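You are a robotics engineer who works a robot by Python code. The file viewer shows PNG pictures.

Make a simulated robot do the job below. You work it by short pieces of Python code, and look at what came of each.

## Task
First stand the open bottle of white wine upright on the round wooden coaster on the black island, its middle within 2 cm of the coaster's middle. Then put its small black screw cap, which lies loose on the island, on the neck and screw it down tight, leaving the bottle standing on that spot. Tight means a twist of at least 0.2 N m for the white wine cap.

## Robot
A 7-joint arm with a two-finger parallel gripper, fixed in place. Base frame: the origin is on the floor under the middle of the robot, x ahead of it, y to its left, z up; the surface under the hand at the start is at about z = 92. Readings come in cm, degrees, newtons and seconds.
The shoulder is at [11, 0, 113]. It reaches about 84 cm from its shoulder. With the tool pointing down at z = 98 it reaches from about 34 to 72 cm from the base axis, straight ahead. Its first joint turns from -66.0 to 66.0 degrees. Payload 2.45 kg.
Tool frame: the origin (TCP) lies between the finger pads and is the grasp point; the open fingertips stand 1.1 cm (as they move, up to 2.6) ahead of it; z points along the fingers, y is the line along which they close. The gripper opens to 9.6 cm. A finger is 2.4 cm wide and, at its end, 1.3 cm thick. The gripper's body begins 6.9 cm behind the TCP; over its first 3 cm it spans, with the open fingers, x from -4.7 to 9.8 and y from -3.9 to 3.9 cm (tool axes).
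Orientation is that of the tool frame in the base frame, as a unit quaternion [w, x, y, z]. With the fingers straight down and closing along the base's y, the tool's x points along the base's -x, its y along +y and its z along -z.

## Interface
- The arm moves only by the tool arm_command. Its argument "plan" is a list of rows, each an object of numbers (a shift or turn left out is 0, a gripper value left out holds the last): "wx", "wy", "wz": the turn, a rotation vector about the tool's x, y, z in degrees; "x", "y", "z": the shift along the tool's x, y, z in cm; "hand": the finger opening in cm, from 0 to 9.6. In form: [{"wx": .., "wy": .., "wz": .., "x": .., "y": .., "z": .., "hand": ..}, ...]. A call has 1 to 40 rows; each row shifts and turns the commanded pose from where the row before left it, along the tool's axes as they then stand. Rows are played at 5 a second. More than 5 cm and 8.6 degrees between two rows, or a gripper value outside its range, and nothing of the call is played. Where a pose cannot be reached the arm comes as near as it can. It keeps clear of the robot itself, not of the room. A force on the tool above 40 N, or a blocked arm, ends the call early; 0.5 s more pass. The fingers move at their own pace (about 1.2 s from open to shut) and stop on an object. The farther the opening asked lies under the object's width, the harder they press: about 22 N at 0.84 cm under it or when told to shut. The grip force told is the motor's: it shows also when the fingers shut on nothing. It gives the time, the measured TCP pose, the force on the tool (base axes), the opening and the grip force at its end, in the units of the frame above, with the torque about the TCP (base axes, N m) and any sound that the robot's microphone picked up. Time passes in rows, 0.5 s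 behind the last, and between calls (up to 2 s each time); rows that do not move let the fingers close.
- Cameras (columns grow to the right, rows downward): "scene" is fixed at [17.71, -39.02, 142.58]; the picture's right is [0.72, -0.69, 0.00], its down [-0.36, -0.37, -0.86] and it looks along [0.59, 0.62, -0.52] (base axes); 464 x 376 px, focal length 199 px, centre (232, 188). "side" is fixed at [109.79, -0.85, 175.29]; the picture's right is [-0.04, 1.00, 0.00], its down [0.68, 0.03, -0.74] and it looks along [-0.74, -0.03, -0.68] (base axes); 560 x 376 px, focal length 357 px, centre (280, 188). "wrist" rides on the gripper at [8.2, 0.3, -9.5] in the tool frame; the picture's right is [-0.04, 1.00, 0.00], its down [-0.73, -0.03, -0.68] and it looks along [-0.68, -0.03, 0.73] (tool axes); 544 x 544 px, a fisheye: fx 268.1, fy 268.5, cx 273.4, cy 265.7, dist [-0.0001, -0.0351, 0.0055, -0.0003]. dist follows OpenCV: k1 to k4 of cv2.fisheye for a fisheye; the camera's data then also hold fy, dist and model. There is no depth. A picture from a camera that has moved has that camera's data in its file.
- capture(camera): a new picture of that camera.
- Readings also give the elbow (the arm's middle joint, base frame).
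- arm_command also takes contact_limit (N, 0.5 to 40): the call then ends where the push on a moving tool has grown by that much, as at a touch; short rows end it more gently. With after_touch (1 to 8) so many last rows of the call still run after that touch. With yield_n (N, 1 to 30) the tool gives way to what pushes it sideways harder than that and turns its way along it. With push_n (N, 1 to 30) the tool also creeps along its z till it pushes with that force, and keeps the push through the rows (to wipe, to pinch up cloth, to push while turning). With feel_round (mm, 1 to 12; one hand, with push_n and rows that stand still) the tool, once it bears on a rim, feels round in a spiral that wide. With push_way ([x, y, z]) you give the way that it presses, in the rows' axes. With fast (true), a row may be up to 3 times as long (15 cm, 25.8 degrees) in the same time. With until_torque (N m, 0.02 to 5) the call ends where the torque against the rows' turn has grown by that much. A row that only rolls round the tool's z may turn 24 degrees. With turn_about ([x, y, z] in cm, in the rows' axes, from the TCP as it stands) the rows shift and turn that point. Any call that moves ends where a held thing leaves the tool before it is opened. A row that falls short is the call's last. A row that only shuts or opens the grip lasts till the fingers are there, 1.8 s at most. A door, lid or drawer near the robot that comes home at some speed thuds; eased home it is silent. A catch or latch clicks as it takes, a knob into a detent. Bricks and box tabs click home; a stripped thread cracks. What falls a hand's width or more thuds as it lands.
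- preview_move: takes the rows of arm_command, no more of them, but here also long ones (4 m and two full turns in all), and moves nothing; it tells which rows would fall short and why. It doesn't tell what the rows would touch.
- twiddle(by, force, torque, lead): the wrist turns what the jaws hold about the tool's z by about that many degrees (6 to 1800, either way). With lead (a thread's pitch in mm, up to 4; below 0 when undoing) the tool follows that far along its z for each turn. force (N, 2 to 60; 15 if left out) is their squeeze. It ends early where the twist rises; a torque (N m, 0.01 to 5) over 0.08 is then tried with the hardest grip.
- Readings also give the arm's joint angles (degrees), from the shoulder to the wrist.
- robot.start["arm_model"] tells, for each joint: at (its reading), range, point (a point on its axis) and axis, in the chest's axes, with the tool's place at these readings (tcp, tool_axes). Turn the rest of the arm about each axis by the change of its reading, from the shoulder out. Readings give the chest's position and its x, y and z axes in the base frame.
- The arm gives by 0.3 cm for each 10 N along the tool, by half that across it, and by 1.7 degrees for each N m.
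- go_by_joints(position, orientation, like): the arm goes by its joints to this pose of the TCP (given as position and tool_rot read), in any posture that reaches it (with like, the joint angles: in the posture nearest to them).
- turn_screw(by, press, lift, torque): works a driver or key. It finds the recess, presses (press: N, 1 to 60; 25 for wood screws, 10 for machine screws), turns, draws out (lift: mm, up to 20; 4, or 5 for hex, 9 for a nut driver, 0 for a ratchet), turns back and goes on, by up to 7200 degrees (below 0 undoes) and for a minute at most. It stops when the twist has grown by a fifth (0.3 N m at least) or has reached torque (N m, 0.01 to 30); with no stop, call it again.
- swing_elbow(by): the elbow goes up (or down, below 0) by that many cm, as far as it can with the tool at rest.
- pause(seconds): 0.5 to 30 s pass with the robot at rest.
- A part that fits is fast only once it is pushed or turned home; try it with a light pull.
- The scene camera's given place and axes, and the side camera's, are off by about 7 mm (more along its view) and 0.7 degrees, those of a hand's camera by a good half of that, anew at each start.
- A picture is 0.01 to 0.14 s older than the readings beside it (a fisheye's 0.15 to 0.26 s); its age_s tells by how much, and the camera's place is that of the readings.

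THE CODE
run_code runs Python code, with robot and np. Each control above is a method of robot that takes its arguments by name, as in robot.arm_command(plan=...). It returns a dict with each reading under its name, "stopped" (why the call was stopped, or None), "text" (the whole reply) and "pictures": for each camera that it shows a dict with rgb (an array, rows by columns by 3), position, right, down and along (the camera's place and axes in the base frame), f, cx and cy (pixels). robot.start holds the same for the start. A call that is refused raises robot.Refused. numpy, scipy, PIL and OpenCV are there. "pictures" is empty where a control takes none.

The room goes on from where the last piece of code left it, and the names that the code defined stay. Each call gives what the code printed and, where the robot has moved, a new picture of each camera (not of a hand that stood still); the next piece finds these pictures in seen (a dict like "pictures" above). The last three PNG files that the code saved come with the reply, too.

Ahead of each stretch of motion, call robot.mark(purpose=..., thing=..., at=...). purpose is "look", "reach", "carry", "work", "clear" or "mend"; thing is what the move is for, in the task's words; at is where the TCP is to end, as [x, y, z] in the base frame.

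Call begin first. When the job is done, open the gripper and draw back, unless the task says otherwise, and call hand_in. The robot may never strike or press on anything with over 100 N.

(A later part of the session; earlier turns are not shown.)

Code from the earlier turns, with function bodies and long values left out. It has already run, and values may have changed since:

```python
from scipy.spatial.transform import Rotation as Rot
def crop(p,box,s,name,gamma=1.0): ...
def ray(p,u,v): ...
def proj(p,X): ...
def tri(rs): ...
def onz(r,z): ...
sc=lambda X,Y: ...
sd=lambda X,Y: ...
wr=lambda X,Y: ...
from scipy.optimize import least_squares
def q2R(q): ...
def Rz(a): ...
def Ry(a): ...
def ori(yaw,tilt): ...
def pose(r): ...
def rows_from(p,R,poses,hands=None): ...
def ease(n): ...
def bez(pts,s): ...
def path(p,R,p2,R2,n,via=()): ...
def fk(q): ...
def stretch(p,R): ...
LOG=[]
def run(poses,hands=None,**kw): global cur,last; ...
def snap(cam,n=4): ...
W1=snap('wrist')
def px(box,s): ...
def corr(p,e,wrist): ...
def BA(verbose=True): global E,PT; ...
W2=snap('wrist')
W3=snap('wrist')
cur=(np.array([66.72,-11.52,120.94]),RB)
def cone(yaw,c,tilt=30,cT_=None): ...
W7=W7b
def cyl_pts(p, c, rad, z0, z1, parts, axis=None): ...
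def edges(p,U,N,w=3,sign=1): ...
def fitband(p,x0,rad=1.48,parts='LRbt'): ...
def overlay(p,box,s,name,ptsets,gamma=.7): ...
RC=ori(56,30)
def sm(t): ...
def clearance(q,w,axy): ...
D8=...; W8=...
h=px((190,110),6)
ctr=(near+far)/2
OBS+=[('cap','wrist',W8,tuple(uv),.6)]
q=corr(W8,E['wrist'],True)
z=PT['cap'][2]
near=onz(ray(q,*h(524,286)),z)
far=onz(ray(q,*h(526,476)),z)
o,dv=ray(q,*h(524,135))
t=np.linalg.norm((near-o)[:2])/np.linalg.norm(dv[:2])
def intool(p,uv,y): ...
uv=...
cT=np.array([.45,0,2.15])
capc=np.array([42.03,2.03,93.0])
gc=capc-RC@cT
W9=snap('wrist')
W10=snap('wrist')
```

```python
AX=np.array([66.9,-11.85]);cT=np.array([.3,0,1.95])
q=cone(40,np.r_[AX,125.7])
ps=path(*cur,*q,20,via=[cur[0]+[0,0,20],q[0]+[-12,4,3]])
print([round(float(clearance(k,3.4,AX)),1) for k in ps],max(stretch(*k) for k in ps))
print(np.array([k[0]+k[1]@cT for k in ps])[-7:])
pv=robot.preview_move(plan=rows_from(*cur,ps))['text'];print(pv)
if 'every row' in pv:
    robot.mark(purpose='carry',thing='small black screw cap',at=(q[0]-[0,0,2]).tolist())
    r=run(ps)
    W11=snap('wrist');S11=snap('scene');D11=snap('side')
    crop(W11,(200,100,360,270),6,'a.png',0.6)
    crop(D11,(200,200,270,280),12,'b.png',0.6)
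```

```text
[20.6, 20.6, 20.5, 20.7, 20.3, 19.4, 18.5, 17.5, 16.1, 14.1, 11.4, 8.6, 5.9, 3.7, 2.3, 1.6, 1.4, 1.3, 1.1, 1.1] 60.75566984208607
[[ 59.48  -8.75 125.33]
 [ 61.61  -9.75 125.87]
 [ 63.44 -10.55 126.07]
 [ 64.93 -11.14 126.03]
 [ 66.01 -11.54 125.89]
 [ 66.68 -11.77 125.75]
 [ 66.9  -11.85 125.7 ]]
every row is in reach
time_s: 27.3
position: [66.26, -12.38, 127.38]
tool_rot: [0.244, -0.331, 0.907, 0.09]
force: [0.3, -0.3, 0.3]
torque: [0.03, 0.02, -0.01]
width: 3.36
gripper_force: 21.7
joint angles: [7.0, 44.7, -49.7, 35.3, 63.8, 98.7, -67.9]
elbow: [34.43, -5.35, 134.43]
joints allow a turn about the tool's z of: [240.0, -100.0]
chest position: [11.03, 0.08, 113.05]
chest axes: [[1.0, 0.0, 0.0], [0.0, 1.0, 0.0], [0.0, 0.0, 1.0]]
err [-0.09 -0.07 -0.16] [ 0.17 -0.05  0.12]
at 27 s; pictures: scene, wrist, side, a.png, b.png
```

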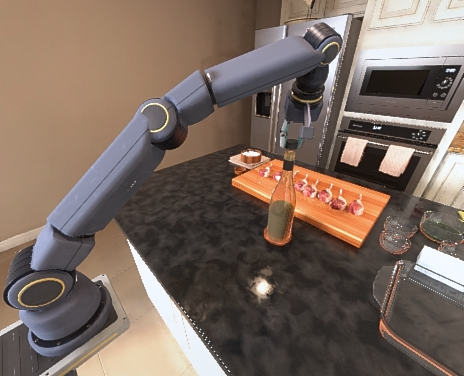

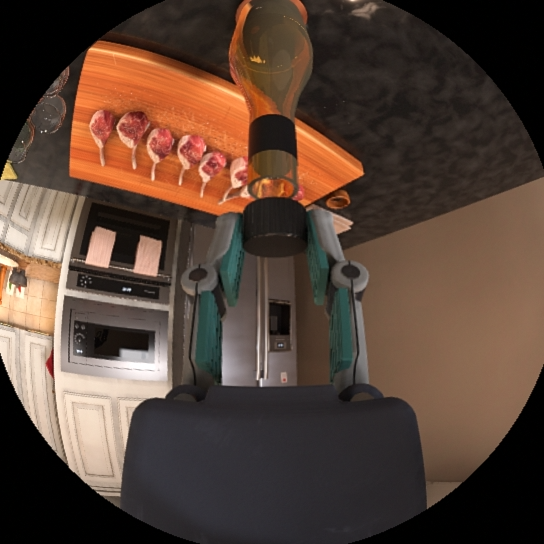

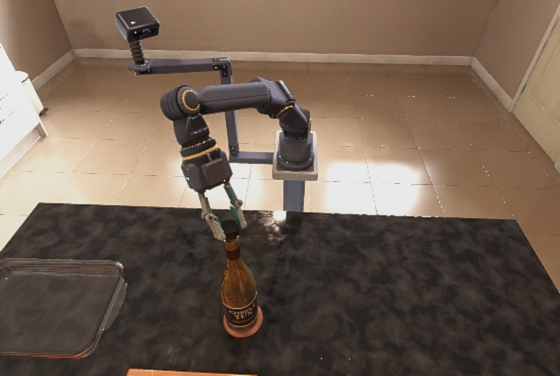

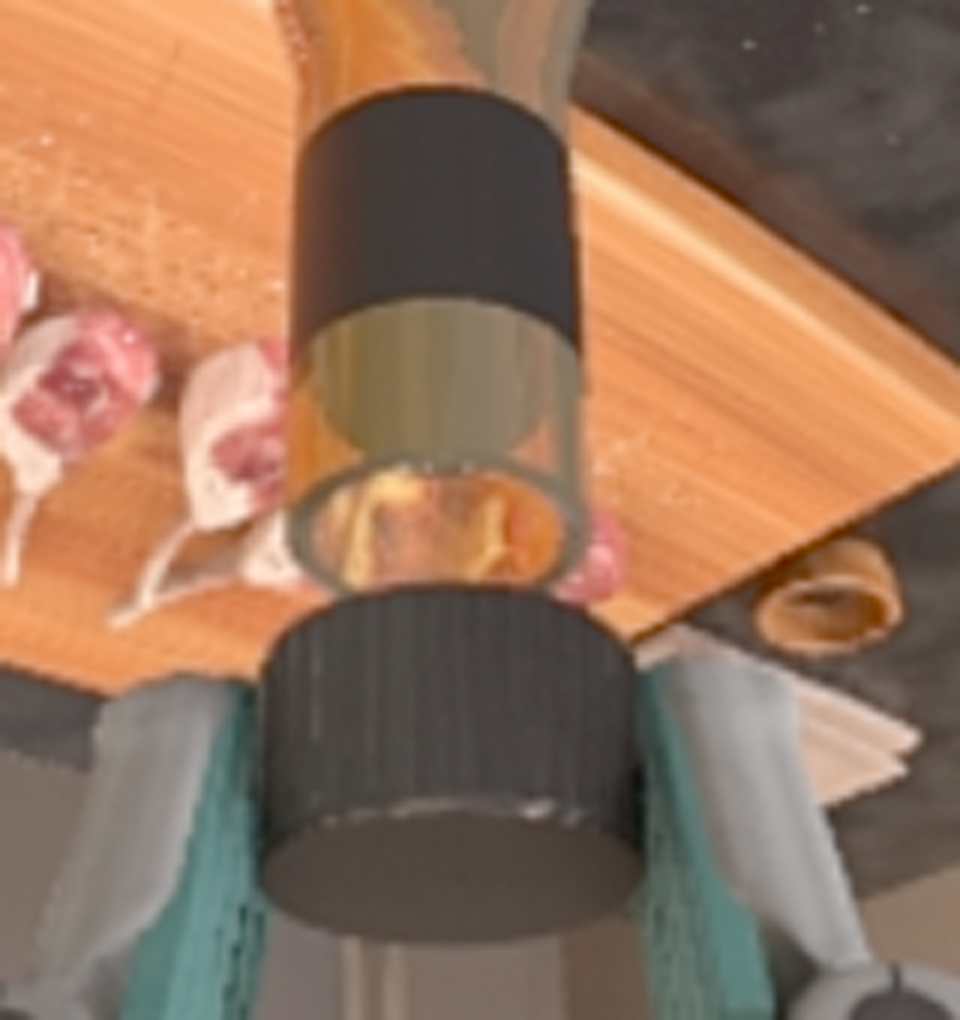

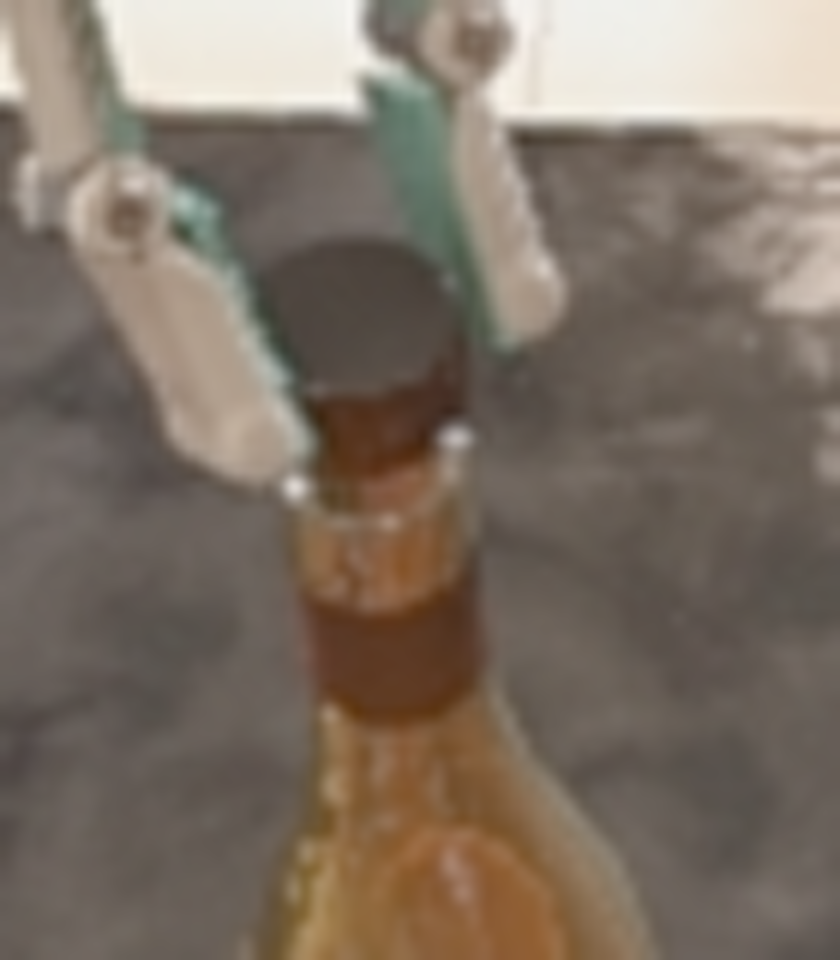

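```python
B7=fitband(W7,[66.9,-11.85,118.5,121.6]);B11=fitband(W11,[66.9,-11.85,118.5,121.6]);B1=fitband(W1,[40.5,-17,117.2,120.3]);B2=fitband(W2,[40.5,-17,117.2,120.3]);B3=fitband(W3,[40.5,-17,117.2,120.3])
def joint(views,x0,rad=None):
    def res(x):
        rr=x[4] if rad is None else rad
        return np.concatenate([((cyl_pts(corr(p,E['wrist'],True),x,rr,x[2],x[3],'LRbt')[0]-B[1])*B[2]).sum(1) for p,B in views])
    s=least_squares(res,np.r_[x0,1.48] if rad is None else x0,loss='soft_l1',f_scale=.3);print('joint',s.x.round(3),s.fun.std());return s.x
np.set_printoptions(precision=3,suppress=True)
joint([(W7,B7),(W11,B11)],B7[0]);joint([(W1,B1),(W2,B2)],B2[0])
# cap: cylinder with its own tilt about tool y
def capview(p,x):
    # x: centre in tool (3), tilt(deg) about tool y relative to 30 deg lean ; returns camera expressed in cap frame
    q=corr(p,E['wrist'],True);P_,R_=p['tcp'];Rc=ori(0,30+x[3])  # tool axes in cap frame
    M=Rc@R_.T;q=dict(q);q['position']=M@(q['position']-P_)-Rc@x[:3]
    for k in('right','down','along'): q[k]=M@q[k]
    return q
def cap_pts(p,x,rad=1.68,H=2.0):
    q=capview(p,x);v=q['position'];a0=np.arctan2(v[1],v[0])
    U1,N1=cyl_pts(q,[0,0],rad,-H/2,H/2,'b')
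    aa=a0+np.pi+np.linspace(-1.1,1.1,13);rr=rad-.04
    U2=proj(q,np.c_[rr*np.cos(aa),rr*np.sin(aa),0*aa+H/2]);N2=proj(q,np.c_[(rr+.05)*np.cos(aa),(rr+.05)*np.sin(aa),0*aa+H/2+.1])-U2;N2/=np.linalg.norm(N2,axis=1)[:,None]
    U3,N3=cyl_pts(q,[0,0],rad,-H/2,H/2,'LR');U4,N4=cyl_pts(q,[0,0],rad-.02,-H/2,H/2-.02,'t')
    return np.r_[U1,U2,U3],np.r_[N1,N2,N3],U4
for nm,p in(('W8',W8),('W9',W9),('W11',W11)):
  for free in (0,1):
    P_,R_=p['tcp'];x=np.r_[R_.T@(np.array([42.05,2.03,93])-P_),0] if nm!='W11' else np.r_[cT,0]
    for w in(3,2,2):
        U,N,U4=cap_pts(p,x);M,st=edges(p,U,N,w)
        s=least_squares(lambda x:np.r_[((cap_pts(p,x)[0]-M)*N).sum(1),x[3]*(0.02 if free else 100)],x,loss='soft_l1',f_scale=.3);x=s.x
    print(nm,x,P_+R_@x[:3],s.fun.std().round(2))
    if not free: U,N,U4=cap_pts(p,x);overlay(p,(230,120 if nm=='W8' else 180,320,200 if nm=='W8' else 270),10,nm+'.png',[M,U,U4],.5)
```

```text
band [ 66.84 -11.84 118.57 121.65] h 3.08 rms 0.31
band [ 66.81 -12.01 118.57 121.65] h 3.08 rms 0.26
band [ 40.77 -17.08 117.1  120.27] h 3.169 rms 0.29
band [ 40.5  -17.   117.47 120.53] h 3.067 rms 0.3
band [ 39.03 -16.59 118.45 121.06] h 2.614 rms 0.99
joint [ 66.945 -11.898 118.497 121.608   1.505] 0.7060236363466307
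joint [ 40.18  -16.909 117.635 120.629   1.432] 0.3592551695141981
W8 [2.205 0.188 6.324 0.   ] [42.091  2.084 92.974] 0.96
W8 [2.39  0.188 5.774 7.636] [41.847  1.726 93.36 ] 0.79
W9 [ 0.042 -0.074  2.301  0.   ] [42.338  2.241 92.913] 0.65
W9 [ 0.066 -0.077  2.262  0.509] [42.319  2.206 92.934] 0.62
W11 [ 0.046 -0.039  2.005  0.   ] [ 67.023 -11.785 125.623] 0.82
W11 [ 0.225 -0.048  1.731  3.041] [ 66.805 -11.979 125.77 ] 0.94
at 27 s; pictures: W8.png, W9.png, W11.png
```

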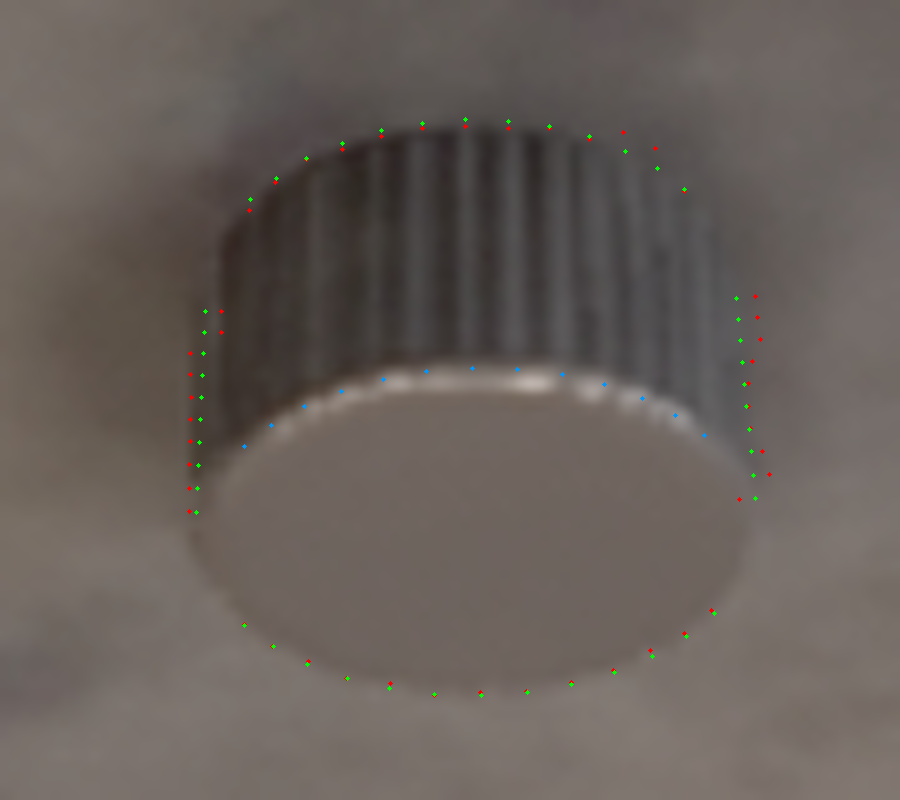

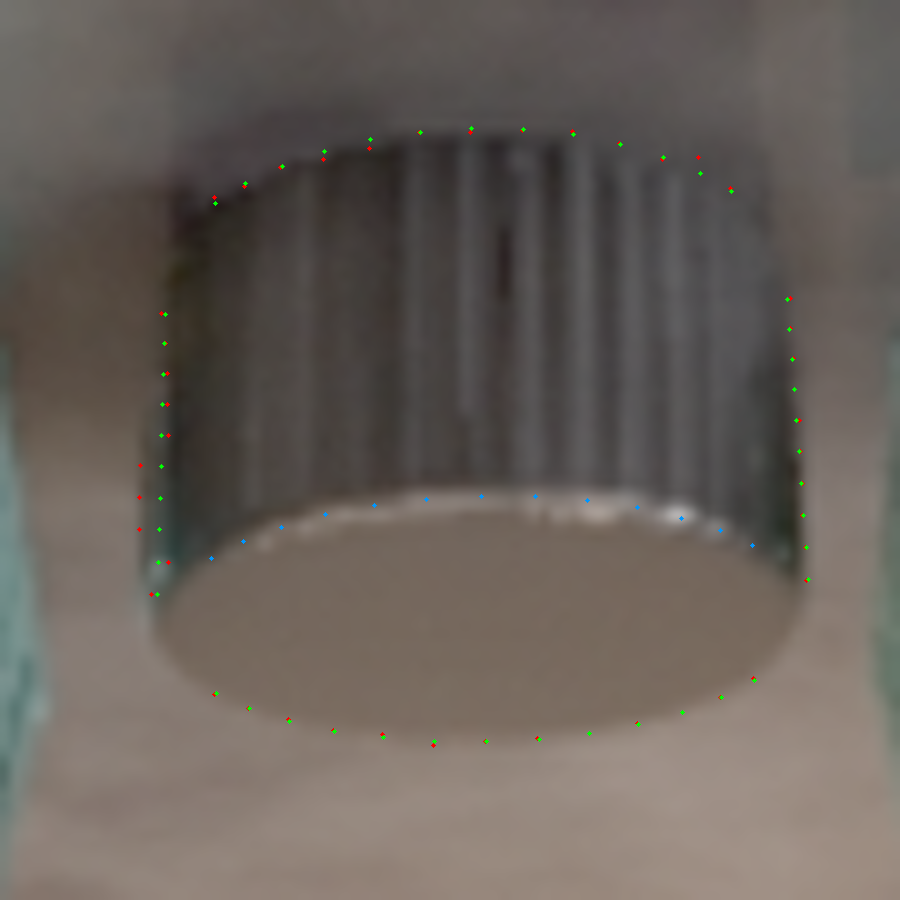

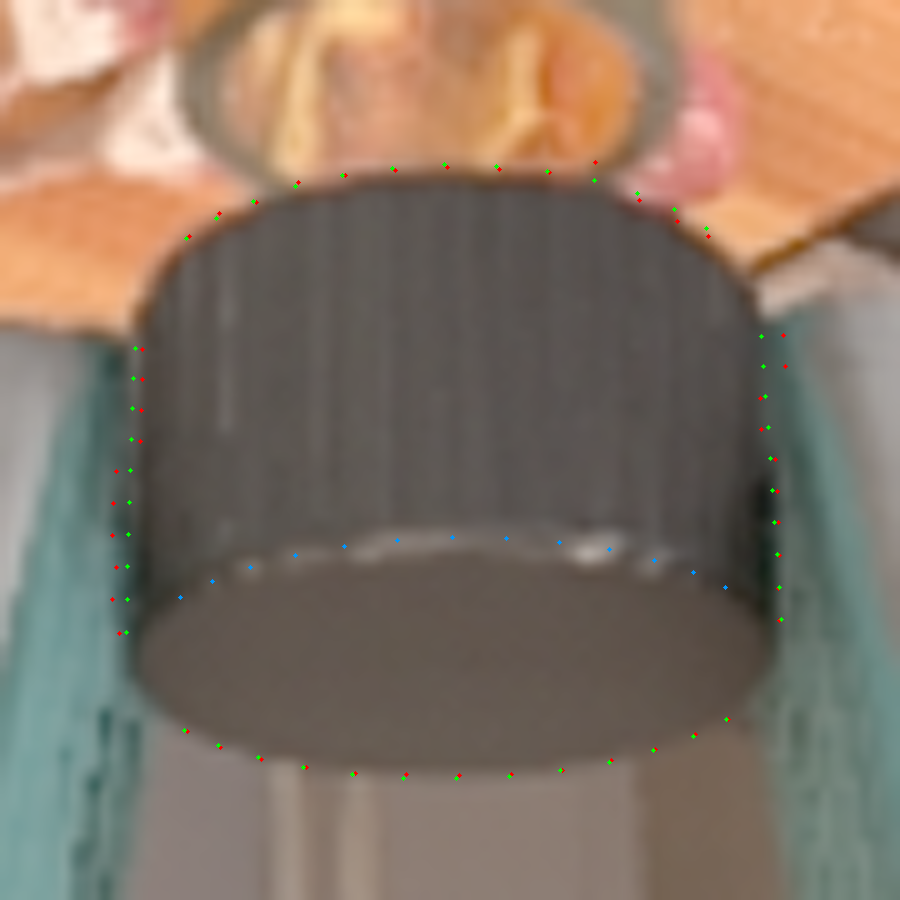

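```python
for nm in 'W0 W1 W2 W3 W4 W5 W6 W7 W8 W9 W10 W11'.split():
    p=globals()[nm];P_,R_=p['tcp'];print(nm,R_.T@(p['position']-P_),R_.T@p['along'],R_.T@p['right'])
for r_ in LOG:
    P_,R_=pose(r_);p=r_['pictures'].get('wrist')
    f_=fk(r_['joint angles'])
    print(None if p is None else R_.T@(p['position']-P_),f_[0]-P_,Rot.from_matrix(f_[1]@R_.T).as_rotvec(degrees=True))
print(robot.capture(camera='wrist').keys())
```

```text
W0 [ 8.289  0.349 -9.653] [-0.68  -0.029  0.733] [-0.041  0.999  0.002]
W1 [ 8.111  0.32  -9.444] [-0.678 -0.028  0.734] [-0.042  0.999 -0.   ]
W2 [ 8.045  0.27  -9.541] [-0.679 -0.027  0.733] [-0.04   0.999  0.   ]
W3 [ 8.048  0.317 -9.544] [-0.68  -0.03   0.733] [-0.041  0.999  0.003]
W4 [ 8.188  0.299 -9.392] [-0.677 -0.027  0.735] [-0.041  0.999 -0.001]
W5 [ 8.053  0.511 -9.512] [-0.678 -0.028  0.734] [-0.041  0.999 -0.   ]
W6 [ 8.198  0.523 -9.51 ] [-0.679 -0.028  0.734] [-0.041  0.999  0.001]
W7 [ 8.109  0.415 -9.582] [-0.678 -0.028  0.735] [-0.041  0.999  0.001]
W8 [ 8.202  0.35  -9.502] [-0.681 -0.03   0.732] [-0.041  0.999  0.003]
W9 [ 8.076  0.059 -9.441] [-0.681 -0.025  0.732] [-0.038  0.999 -0.001]
W10 [ 8.076  0.059 -9.441] [-0.681 -0.025  0.732] [-0.038  0.999 -0.001]
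W11 [ 8.136  0.254 -9.56 ] [-0.678 -0.025  0.734] [-0.038  0.999 -0.001]
None [0.059 0.034 0.071] [ 0.01   0.042 -0.032]
None [0.109 0.018 0.17 ] [ 0.022 -0.133  0.05 ]
None [ 0.099 -0.012  0.17 ] [-0.062 -0.152 -0.104]
None [ 0.012  0.096 -0.034] [ 0.039  0.015 -0.001]
None [0.052 0.176 0.123] [ 0.097 -0.025 -0.019]
None [0.064 0.108 0.009] [ 0.024 -0.048 -0.118]
None [0.072 0.149 0.076] [-0.009 -0.09  -0.041]
None [0.026 0.072 0.082] [-0.024  0.071 -0.128]
None [-0.006  0.152  0.038] [ 0.105 -0.084 -0.097]
None [0.101 0.084 0.062] [0.075 0.025 0.139]
None [0.103 0.03  0.062] [0.075 0.024 0.039]
None [0.077 0.103 0.193] [-0.104 -0.025  0.158]
dict_keys(['stopped', 'text', 'taken', 'pictures'])
at 27 s; pictures: none, as the robot has not moved
```

```python
D11=snap('side',8)
B11=fitband(W11,[66.9,-11.85,118.5,121.6],rad=1.505);B7=fitband(W7,[66.9,-11.85,118.5,121.6],rad=1.505)
def circ(c,r,n=24,a0=0,a1=2*np.pi): aa=np.linspace(a0,a1,n,endpoint=False);return np.c_[c[0]+r*np.cos(aa),c[1]+r*np.sin(aa),c[2]+0*aa]
qw=corr(W11,E['wrist'],True);k=px((200,100),6)
o,dv=ray(qw,*k(438,458));c0=B11[0][:2];t=(np.linalg.norm(c0-o[:2])-1.48)/np.linalg.norm(dv[:2]);zm=(o+t*dv)[2];print('mouth z',zm)
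mouth=np.r_[c0,zm];capw=np.array([67.023,-11.785,125.623])
qs=corr(D11,E['side'],False)
print(proj(qs,mouth),proj(qs,capw+[0,0,1]))
dirw=(capw-o)/np.linalg.norm(capw-o);print('px per 0.3cm depth',proj(qs,capw+[0,0,1]+.3*dirw)-proj(qs,capw+[0,0,1]))
overlay(D8,(215,215,250,265),20,'a.png',[proj(qs,circ(mouth,1.48))],.6)
overlay(D11,(215,215,250,265),20,'b.png',[proj(qs,circ(mouth,1.48)),proj(qs,circ(capw+[0,0,1],1.66))],.6)
```

```text
band [ 66.98  -11.874 118.35  121.482] h 3.132 rms 0.26
band [ 67.032 -11.906 118.465 121.596] h 3.132 rms 0.3
mouth z 123.31694892984274
[[230.833 238.707]] [[229.579 227.221]]
px per 0.3cm depth [[0.836 1.367]]
at 27 s; pictures: a.png, b.png
```

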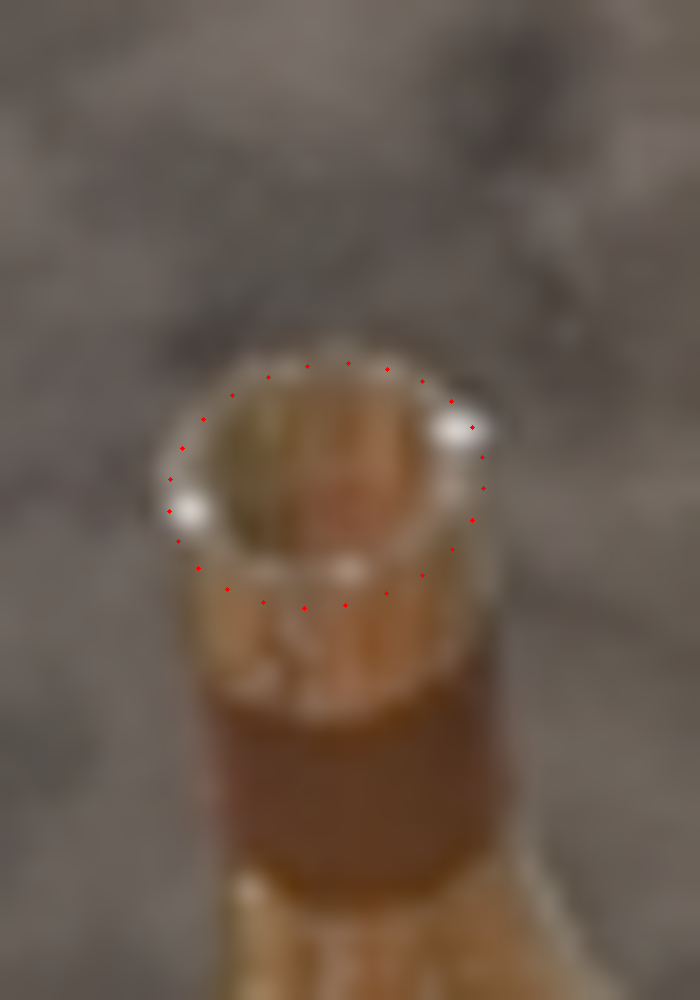

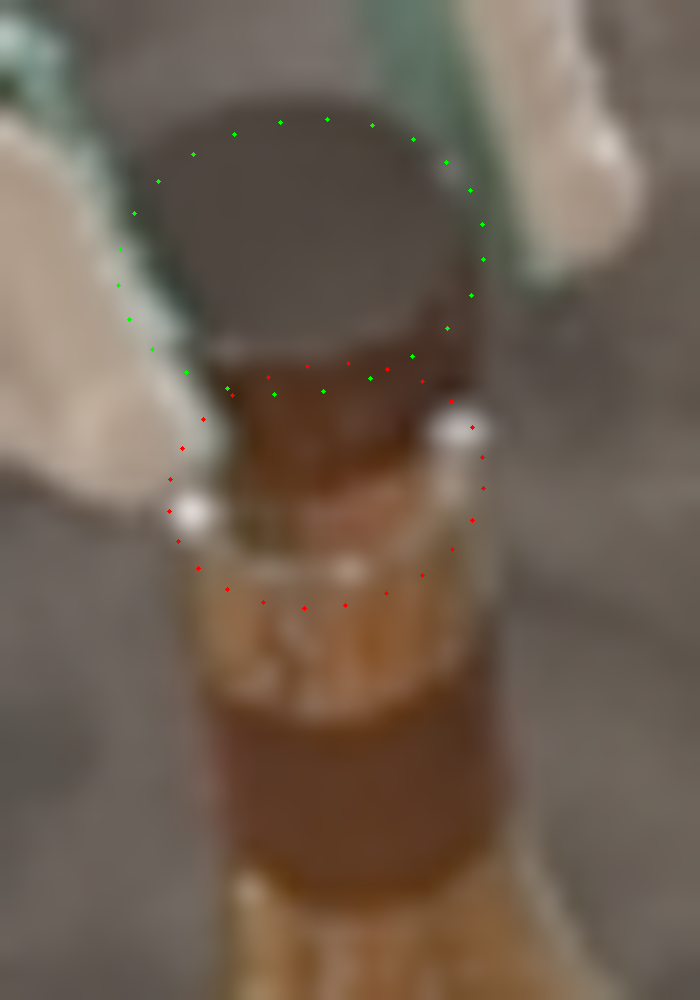

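```python
cT=np.array([.12,0,1.9])
p0,R0=cur;p0=p0+np.array([-.02,.03,0])
dz=np.cumsum([.2,.35,.35,.2]+[.15]*15)
robot.mark(purpose='carry',thing='small black screw cap',at=(p0-[0,0,2.7]).tolist())
r=run([(p0-[0,0,z],R0) for z in dz],contact_limit=3.5)
W12=snap('wrist');D12=snap('side')
crop(W12,(200,110,360,280),6,'a.png',0.6)
crop(D12,(200,200,270,280),12,'b.png',0.6)
```

```text
time_s: 29.7
position: [66.34, -12.41, 125.99]
tool_rot: [0.244, -0.332, 0.907, 0.089]
force: [0.1, 0.2, 0.6]
torque: [0.0, -0.02, 0.02]
width: 3.36
gripper_force: 22.3
joint angles: [4.5, 43.5, -50.0, 41.7, 62.3, 95.8, -71.2]
elbow: [34.1, -3.95, 135.1]
joints allow a turn about the tool's z of: [240.0, -100.0]
chest position: [11.03, 0.08, 113.05]
chest axes: [[1.0, 0.0, 0.0], [0.0, 1.0, 0.0], [0.0, 0.0, 1.0]]
stopped in row 10: the force on the tool changed by as much as was asked; the commanded pose now lies on the row's line, as far along as the tool got
err [ 0.008 -0.13   1.801] [ 0.041 -0.099  0.201]
at 30 s; pictures: scene, wrist, side, a.png, b.png
```

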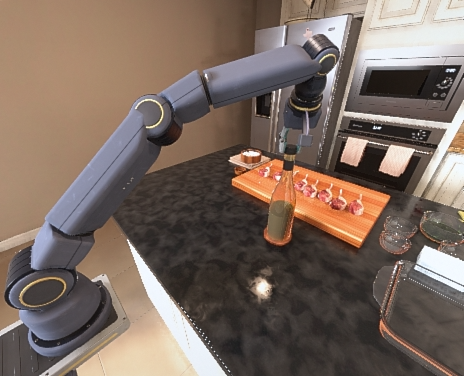

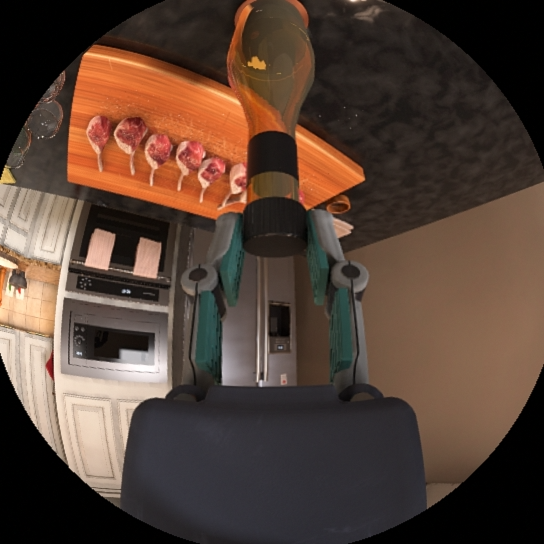

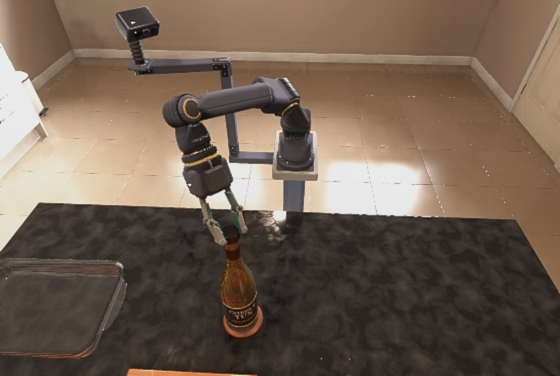

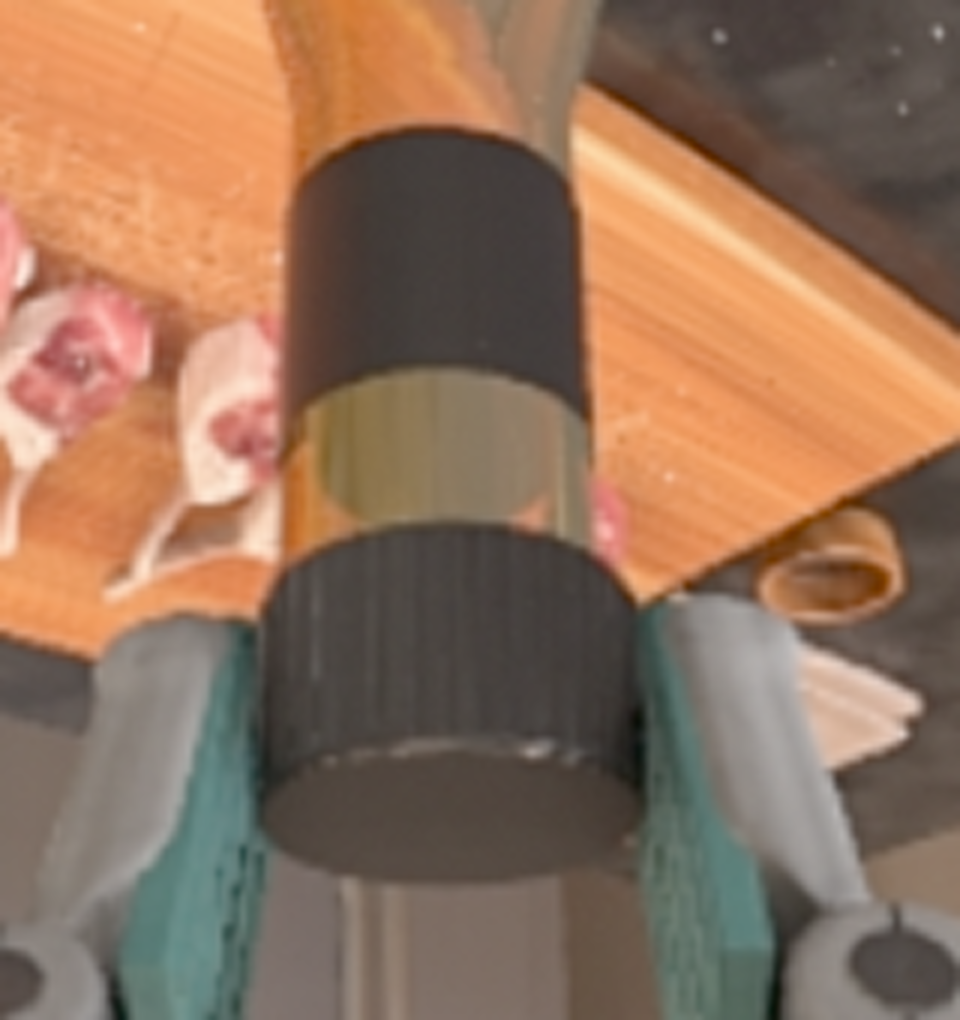

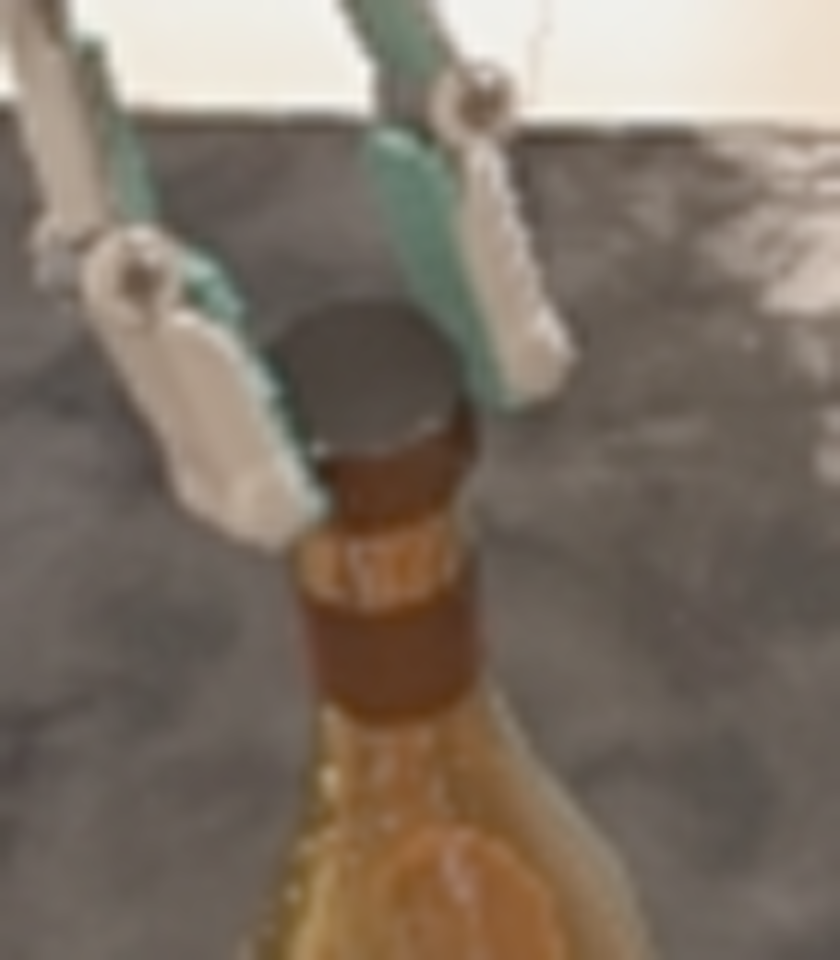

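```python
B12=fitband(W12,[66.9,-11.85,118.5,121.6],rad=1.505)
def rel(p,X): q=corr(p,E['wrist'],True);return Rz(-40)@(np.array(X)-q['position'])
print('band top rel cam',rel(W11,B11[0][[0,1,3]]),rel(W12,B12[0][[0,1,3]]))
def fitcap(p,rad=1.68,H=2.0,free=0):
    x=np.r_[cT,0]
    for w in(3,2,1.5):
        U,N,U4=cap_pts(p,x,rad,H);M,st=edges(p,U,N,w)
        s=least_squares(lambda x:np.r_[((cap_pts(p,x,rad,H)[0]-M)*N).sum(1),x[3]*(0.02 if free else 100)],x,loss='soft_l1',f_scale=.3);x=s.x
    X=p['tcp'][0]+p['tcp'][1]@x[:3];print('cap',x,X,s.fun.std().round(2));return X
for p in(W11,W12): print(rel(p,fitcap(p)))
print(fk(LOG[-2]['joint angles'])[0],fk(LOG[-1]['joint angles'])[0],W12['position']-W11['position'])
im=W12['rgb'].mean(2)
for v in (165,175,185,195,203,208,212,220,240): print(v,im[v,240:252].round(),im[v,294:312].round())
crop(W12,(230,160,320,265),10,'a.png',0.7)
D12=snap('side',8);crop(D12,(215,215,250,265),20,'b.png',.6)
S12=snap('scene',8);crop(S12,(272,130,310,175),20,'c.png',.6)
```

```text
band [ 66.984 -11.961 118.622 121.723] h 3.101 rms 0.27
band top rel cam [ 12.706  -0.275 -10.072] [12.653 -0.344 -8.511]
cap [ 0.028 -0.03   2.031  0.   ] [ 67.039 -11.759 125.61 ] 0.7
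[12.825 -0.225 -5.944]
cap [0.045 0.019 1.961 0.   ] [ 67.05  -11.786 124.271] 0.63
[12.816 -0.253 -5.963]
[ 66.337 -12.277 127.573] [ 66.243 -12.35  126.075] [ 0.    0.   -1.32]
165 [173. 180. 170. 143. 114. 119. 104.  74.  50.  41.  36.  33.] [ 26.  26.  31.  68. 114. 139. 133. 133. 134. 135. 128. 123. 116. 115.
 119. 120. 120. 117.]
175 [202. 203. 194. 183. 174. 141.  96.  64.  46.  38.  34.  30.] [ 24.  26.  27.  35.  67. 128. 134. 129. 128. 134. 132. 132. 131. 132.
 131. 133. 128. 123.]
185 [ 72.  70.  88. 104. 116. 116.  70.  41.  50.  77.  92.  99.] [ 73.  70.  72.  71.  68. 115. 130. 125. 122. 125. 127. 129. 131. 130.
 126. 127. 131. 133.]
195 [108. 132. 141. 164. 189. 189. 140.  81.  70.  79.  85.  98.] [ 80.  72.  72.  74.  93. 119. 130. 118. 122. 123. 115. 104. 109. 103.
 103. 106. 109. 111.]
203 [110. 111. 117. 133. 156. 148. 106.  75.  69.  58.  41.  30.] [ 26.  25.  23.  20.  23.  34.  53.  85. 111. 123. 123. 113. 103. 101.
 102. 106. 113. 115.]
208 [116. 119. 125. 120.  81.  47.  29.  27.  38.  36.  30.  32.] [ 26.  28.  25.  24.  26.  27.  26.  30.  24.  22.  45.  96. 132. 138.
 132. 124.  93.  67.]
212 [ 94. 106. 101.  51.  25.  24.  27.  27.  32.  31.  28.  32.] [25. 26. 27. 24. 25. 26. 25. 26. 25. 24. 21. 20. 26. 28. 33. 46. 49. 52.]
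220 [32. 27. 26. 34. 23. 21. 23. 25. 31. 29. 27. 32.] [25. 25. 26. 23. 23. 24. 23. 22. 22. 20. 17. 18. 25. 29. 29. 34. 44. 53.]
240 [62. 39. 25. 20. 12. 12. 14. 18. 25. 26. 27. 30.] [26. 26. 24. 25. 24. 24. 22. 21. 19. 14. 11.  6.  4. 15. 36. 30. 35. 41.]
at 30 s; pictures: a.png, b.png, c.png
```

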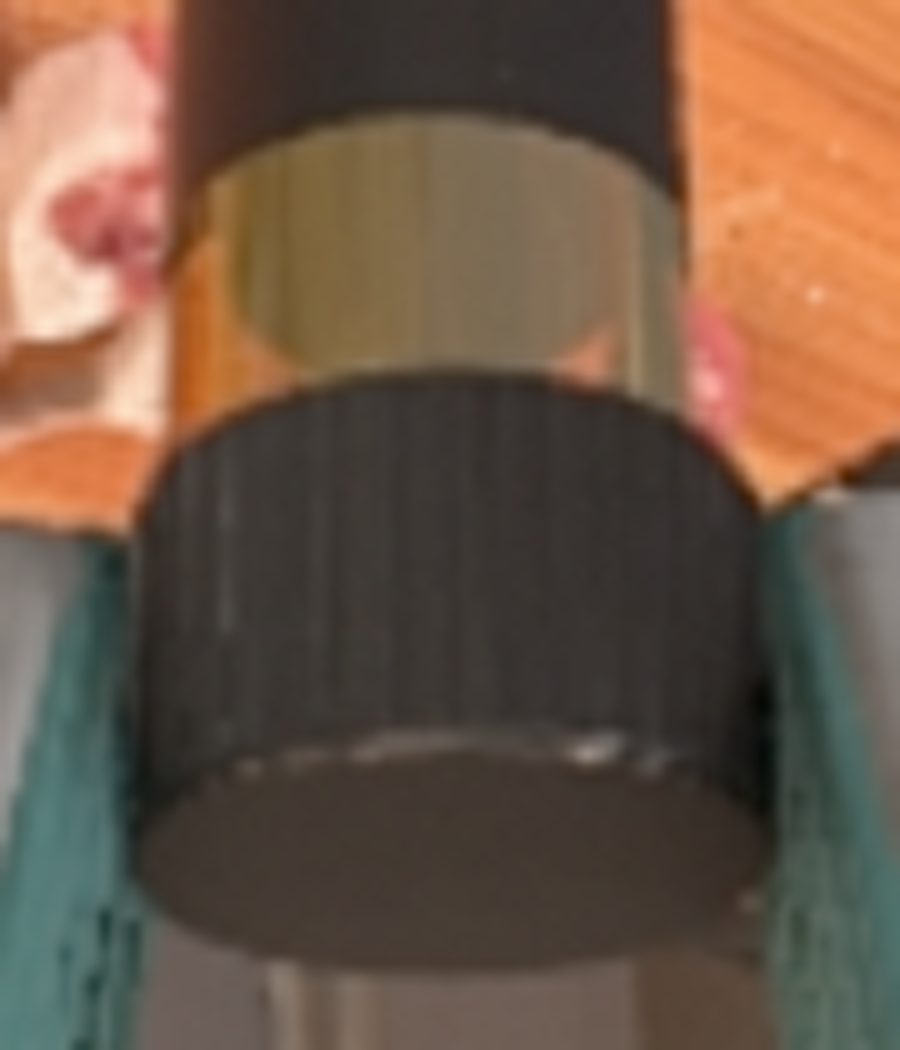

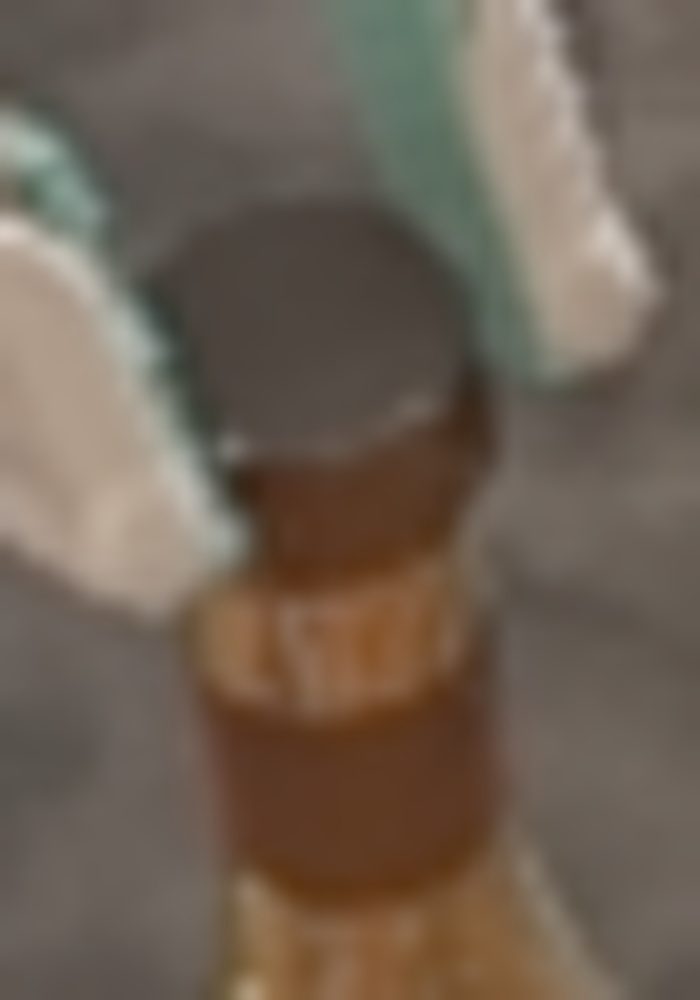

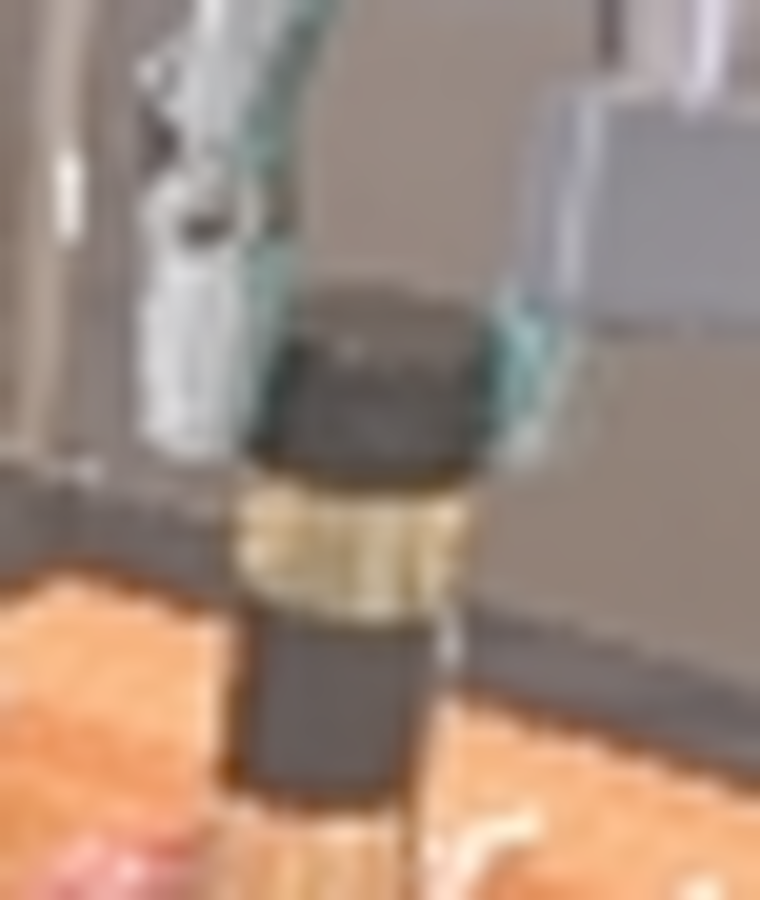

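```python
cur=(np.r_[p0[:2],126.03],R0)
p1=cur[0]+Rz(40)@np.array([.09,-.09,0])
dz=np.cumsum([0,.05]+[.12]*15)
r=run([(p1-[0,0,z],R0) for z in dz],contact_limit=6)
W13=snap('wrist');D13=snap('side')
B13=fitband(W13,[66.9,-11.85,118.5,121.6],rad=1.505)
print(rel(W13,B13[0][[0,1,3]]),rel(W13,fitcap(W13)))
crop(W13,(200,110,360,280),6,'a.png',0.6)
crop(D13,(215,215,250,265),20,'b.png',.6)
```

```text
time_s: 33.5
position: [66.26, -12.36, 124.81]
tool_rot: [0.245, -0.332, 0.907, 0.089]
force: [0.5, 1.0, 0.9]
torque: [0.01, 0.0, 0.0]
width: 3.36
gripper_force: 22.3
joint angles: [2.9, 43.0, -49.9, 45.9, 61.5, 93.3, -73.5]
elbow: [34.08, -3.18, 135.56]
joints allow a turn about the tool's z of: [240.0, -100.0]
chest position: [11.03, 0.08, 113.05]
chest axes: [[1.0, 0.0, 0.0], [0.0, 1.0, 0.0], [0.0, 0.0, 1.0]]
stopped in row 17: the force on the tool changed by as much as was asked; the commanded pose now lies on the row's line, as far along as the tool got
err [-0.199 -0.069  0.63 ] [ 0.079 -0.203  0.191]
band [ 66.857 -11.838 118.522 121.624] h 3.101 rms 0.26
cap [0.064 0.024 2.157 0.   ] [ 67.033 -11.679 122.914] 0.66
[12.621 -0.262 -7.21 ] [12.858 -0.253 -5.92 ]
at 33 s; pictures: scene, wrist, side, a.png, b.png
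```

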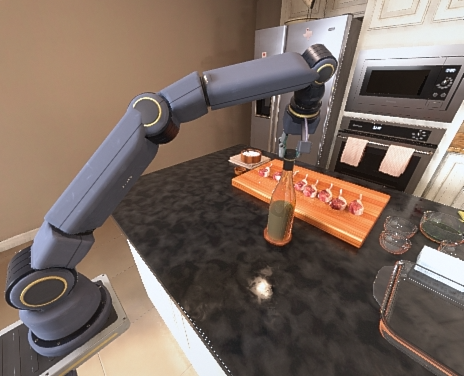

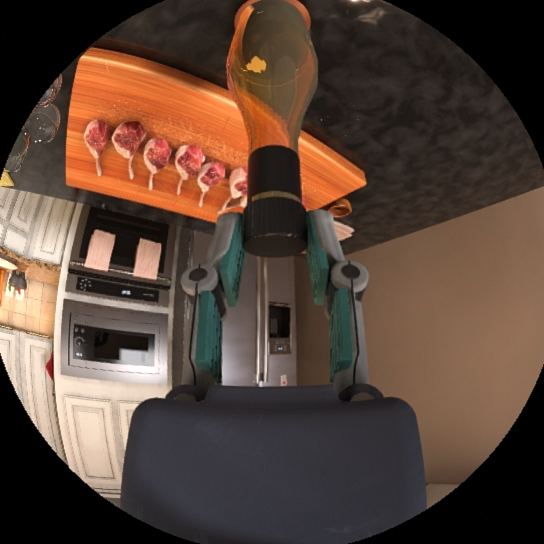

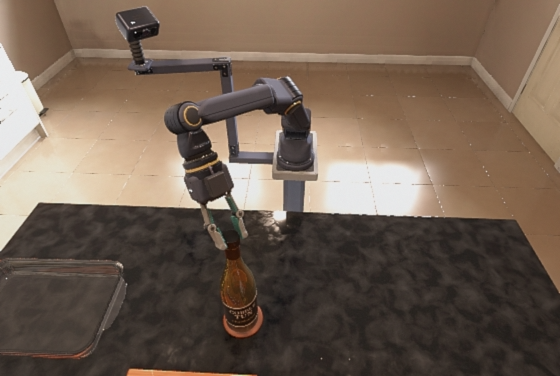

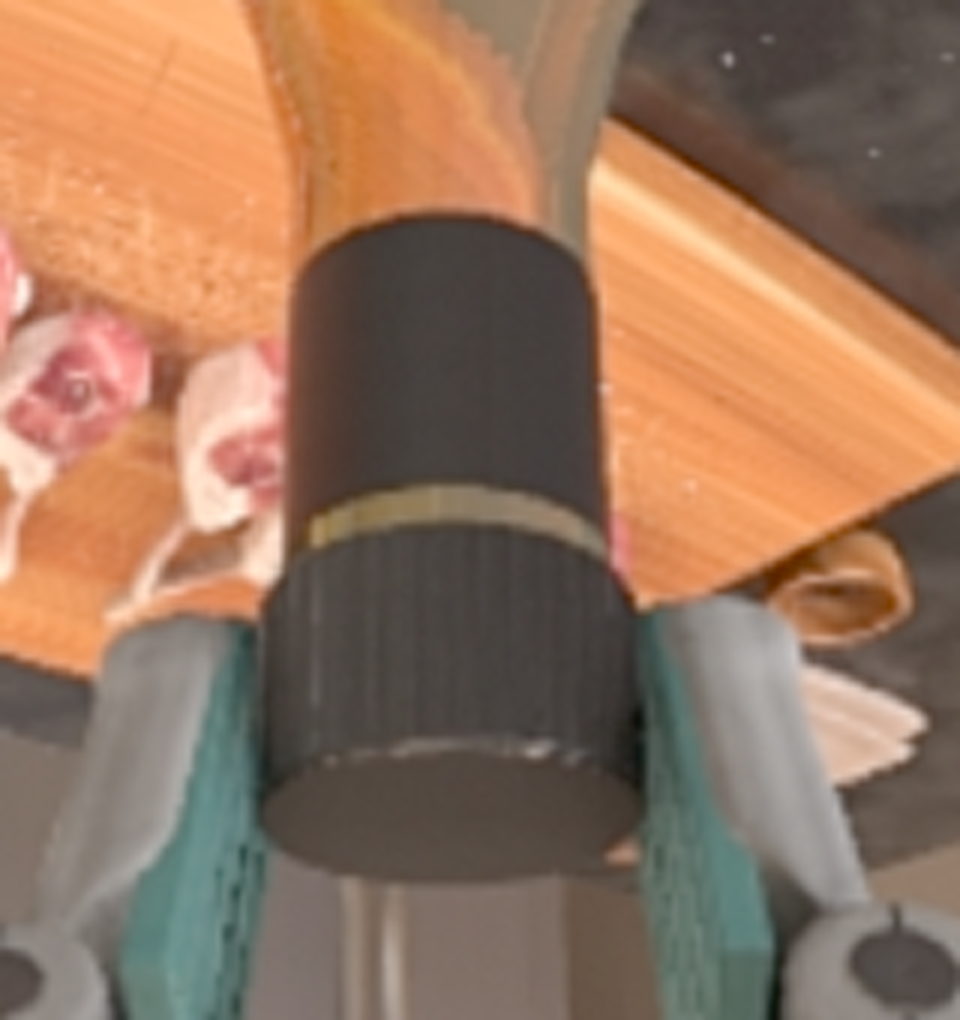

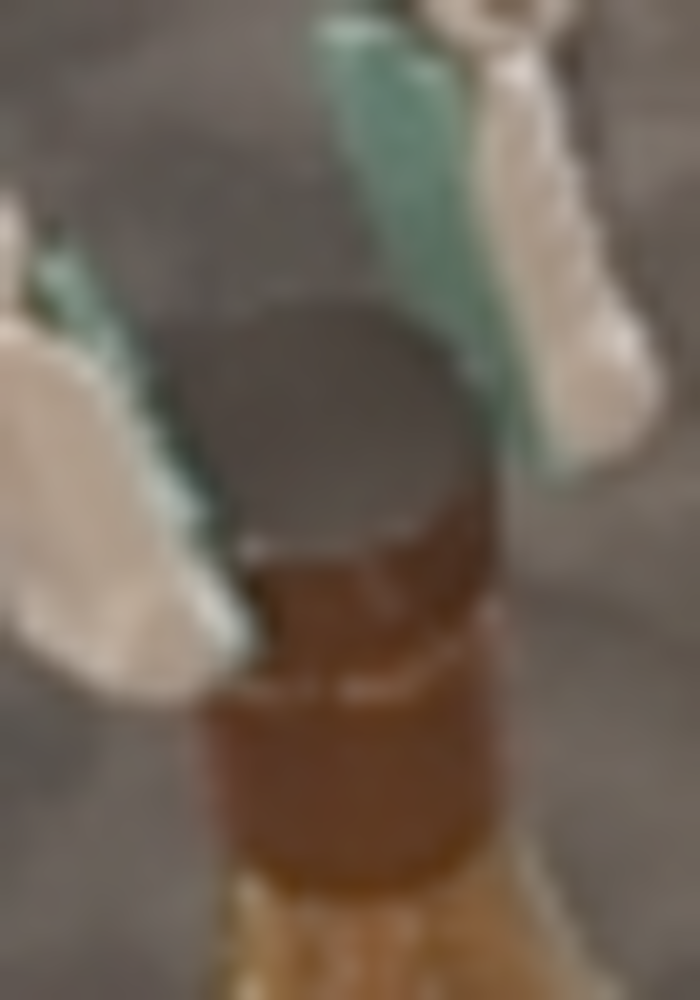

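```python
DN=np.array([.5,0,np.sqrt(3)/2])
def prof(total,mx,ramp=3):
    n=2*ramp
    while True:
        w=np.minimum(1,np.minimum(np.arange(1,n+1),np.arange(n,0,-1))/(ramp+1.))
        if abs(total)/w.sum()*w.max()<=mx: return w/w.sum()*total
        n+=1
def yawof(R): return np.degrees(np.arctan2(-R[0,1],R[1,1]))
def state():
    P_,R_=pose(last);f_=fk(last['joint angles'])[0]-[.06,.08,.08]
    print('yaw',round(yawof(R_),1),'down in tool',R_.T@[0,0,-1],'cap axis',P_+R_@cT,f_+R_@cT)
def stroke(total,shift=np.zeros(3),mx=7,hand=None,**kw):
    global last
    R_=pose(last)[1];st=prof(total,mx);rows=[]
    for i,a_ in enumerate(st):
        d_=R_.T@(np.array(shift)*a_/total);w=DN*a_
        row=dict(wx=w[0],wy=w[1],wz=w[2],x=d_[0],y=d_[1],z=d_[2])
        rows.append({k:float(v) for k,v in row.items()});R_=R_@Rot.from_rotvec(w,degrees=True).as_matrix()
    if hand is not None: rows=[{'hand':hand}]+rows
    r=robot.arm_command(plan=rows,turn_about=cT.tolist(),**kw);last=r;LOG.append(r);print(r['text']);state();return r
def look(tag):
    W=snap('wrist');D=snap('side')
    B=fitband(W,[66.95,-11.87,118.5,121.6],rad=1.505)
    q=corr(W,E['wrist'],True);print('band rel cam',Rz(-yawof(W['tcp'][1]))@(B[0][[0,1,3]]-q['position']))
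    crop(W,(200,110,360,280),6,'a.png',0.6);crop(D,(195,210,285,350),7,'b.png',.7)
    globals()['W'+tag]=W;globals()['D'+tag]=D
state()
robot.mark(purpose='work',thing='small black screw cap',at=cone(-66,np.array([67,-11.85,123.]))[0].tolist())
r=stroke(106,shift=[-.08,-.08,0],push_n=6,push_way=DN.tolist(),until_torque=0.3)
look('14')
```

```text
yaw 40.2 down in tool [0.503 0.001 0.864] cap axis [ 66.912 -11.812 123.108] [ 66.953 -11.832 122.961]
time_s: 37.6
position: [66.63, -11.27, 124.7]
tool_rot: [0.223, 0.524, 0.81, -0.138]
force: [1.2, -0.2, 5.9]
torque: [-0.02, -0.21, 0.05]
width: 3.36
gripper_force: 21.9
joint angles: [-24.1, 53.7, -82.7, 45.9, 39.3, 85.8, 38.1]
elbow: [35.81, 8.23, 131.69]
joints allow a turn about the tool's z of: [140.0, -230.0]
chest position: [11.02, 0.08, 113.05]
chest axes: [[1.0, 0.0, 0.0001], [0.0, 1.0, 0.0], [-0.0001, 0.0, 1.0]]
yaw -65.6 down in tool [ 0.506 -0.01   0.862] cap axis [ 67.    -12.045 123.001] [ 66.944 -12.022 122.826]
band [ 66.991 -12.089 118.351 121.519] h 3.168 rms 0.33
band rel cam [12.811 -0.272 -7.245]
at 38 s; pictures: scene, wrist, side, a.png, b.png
```

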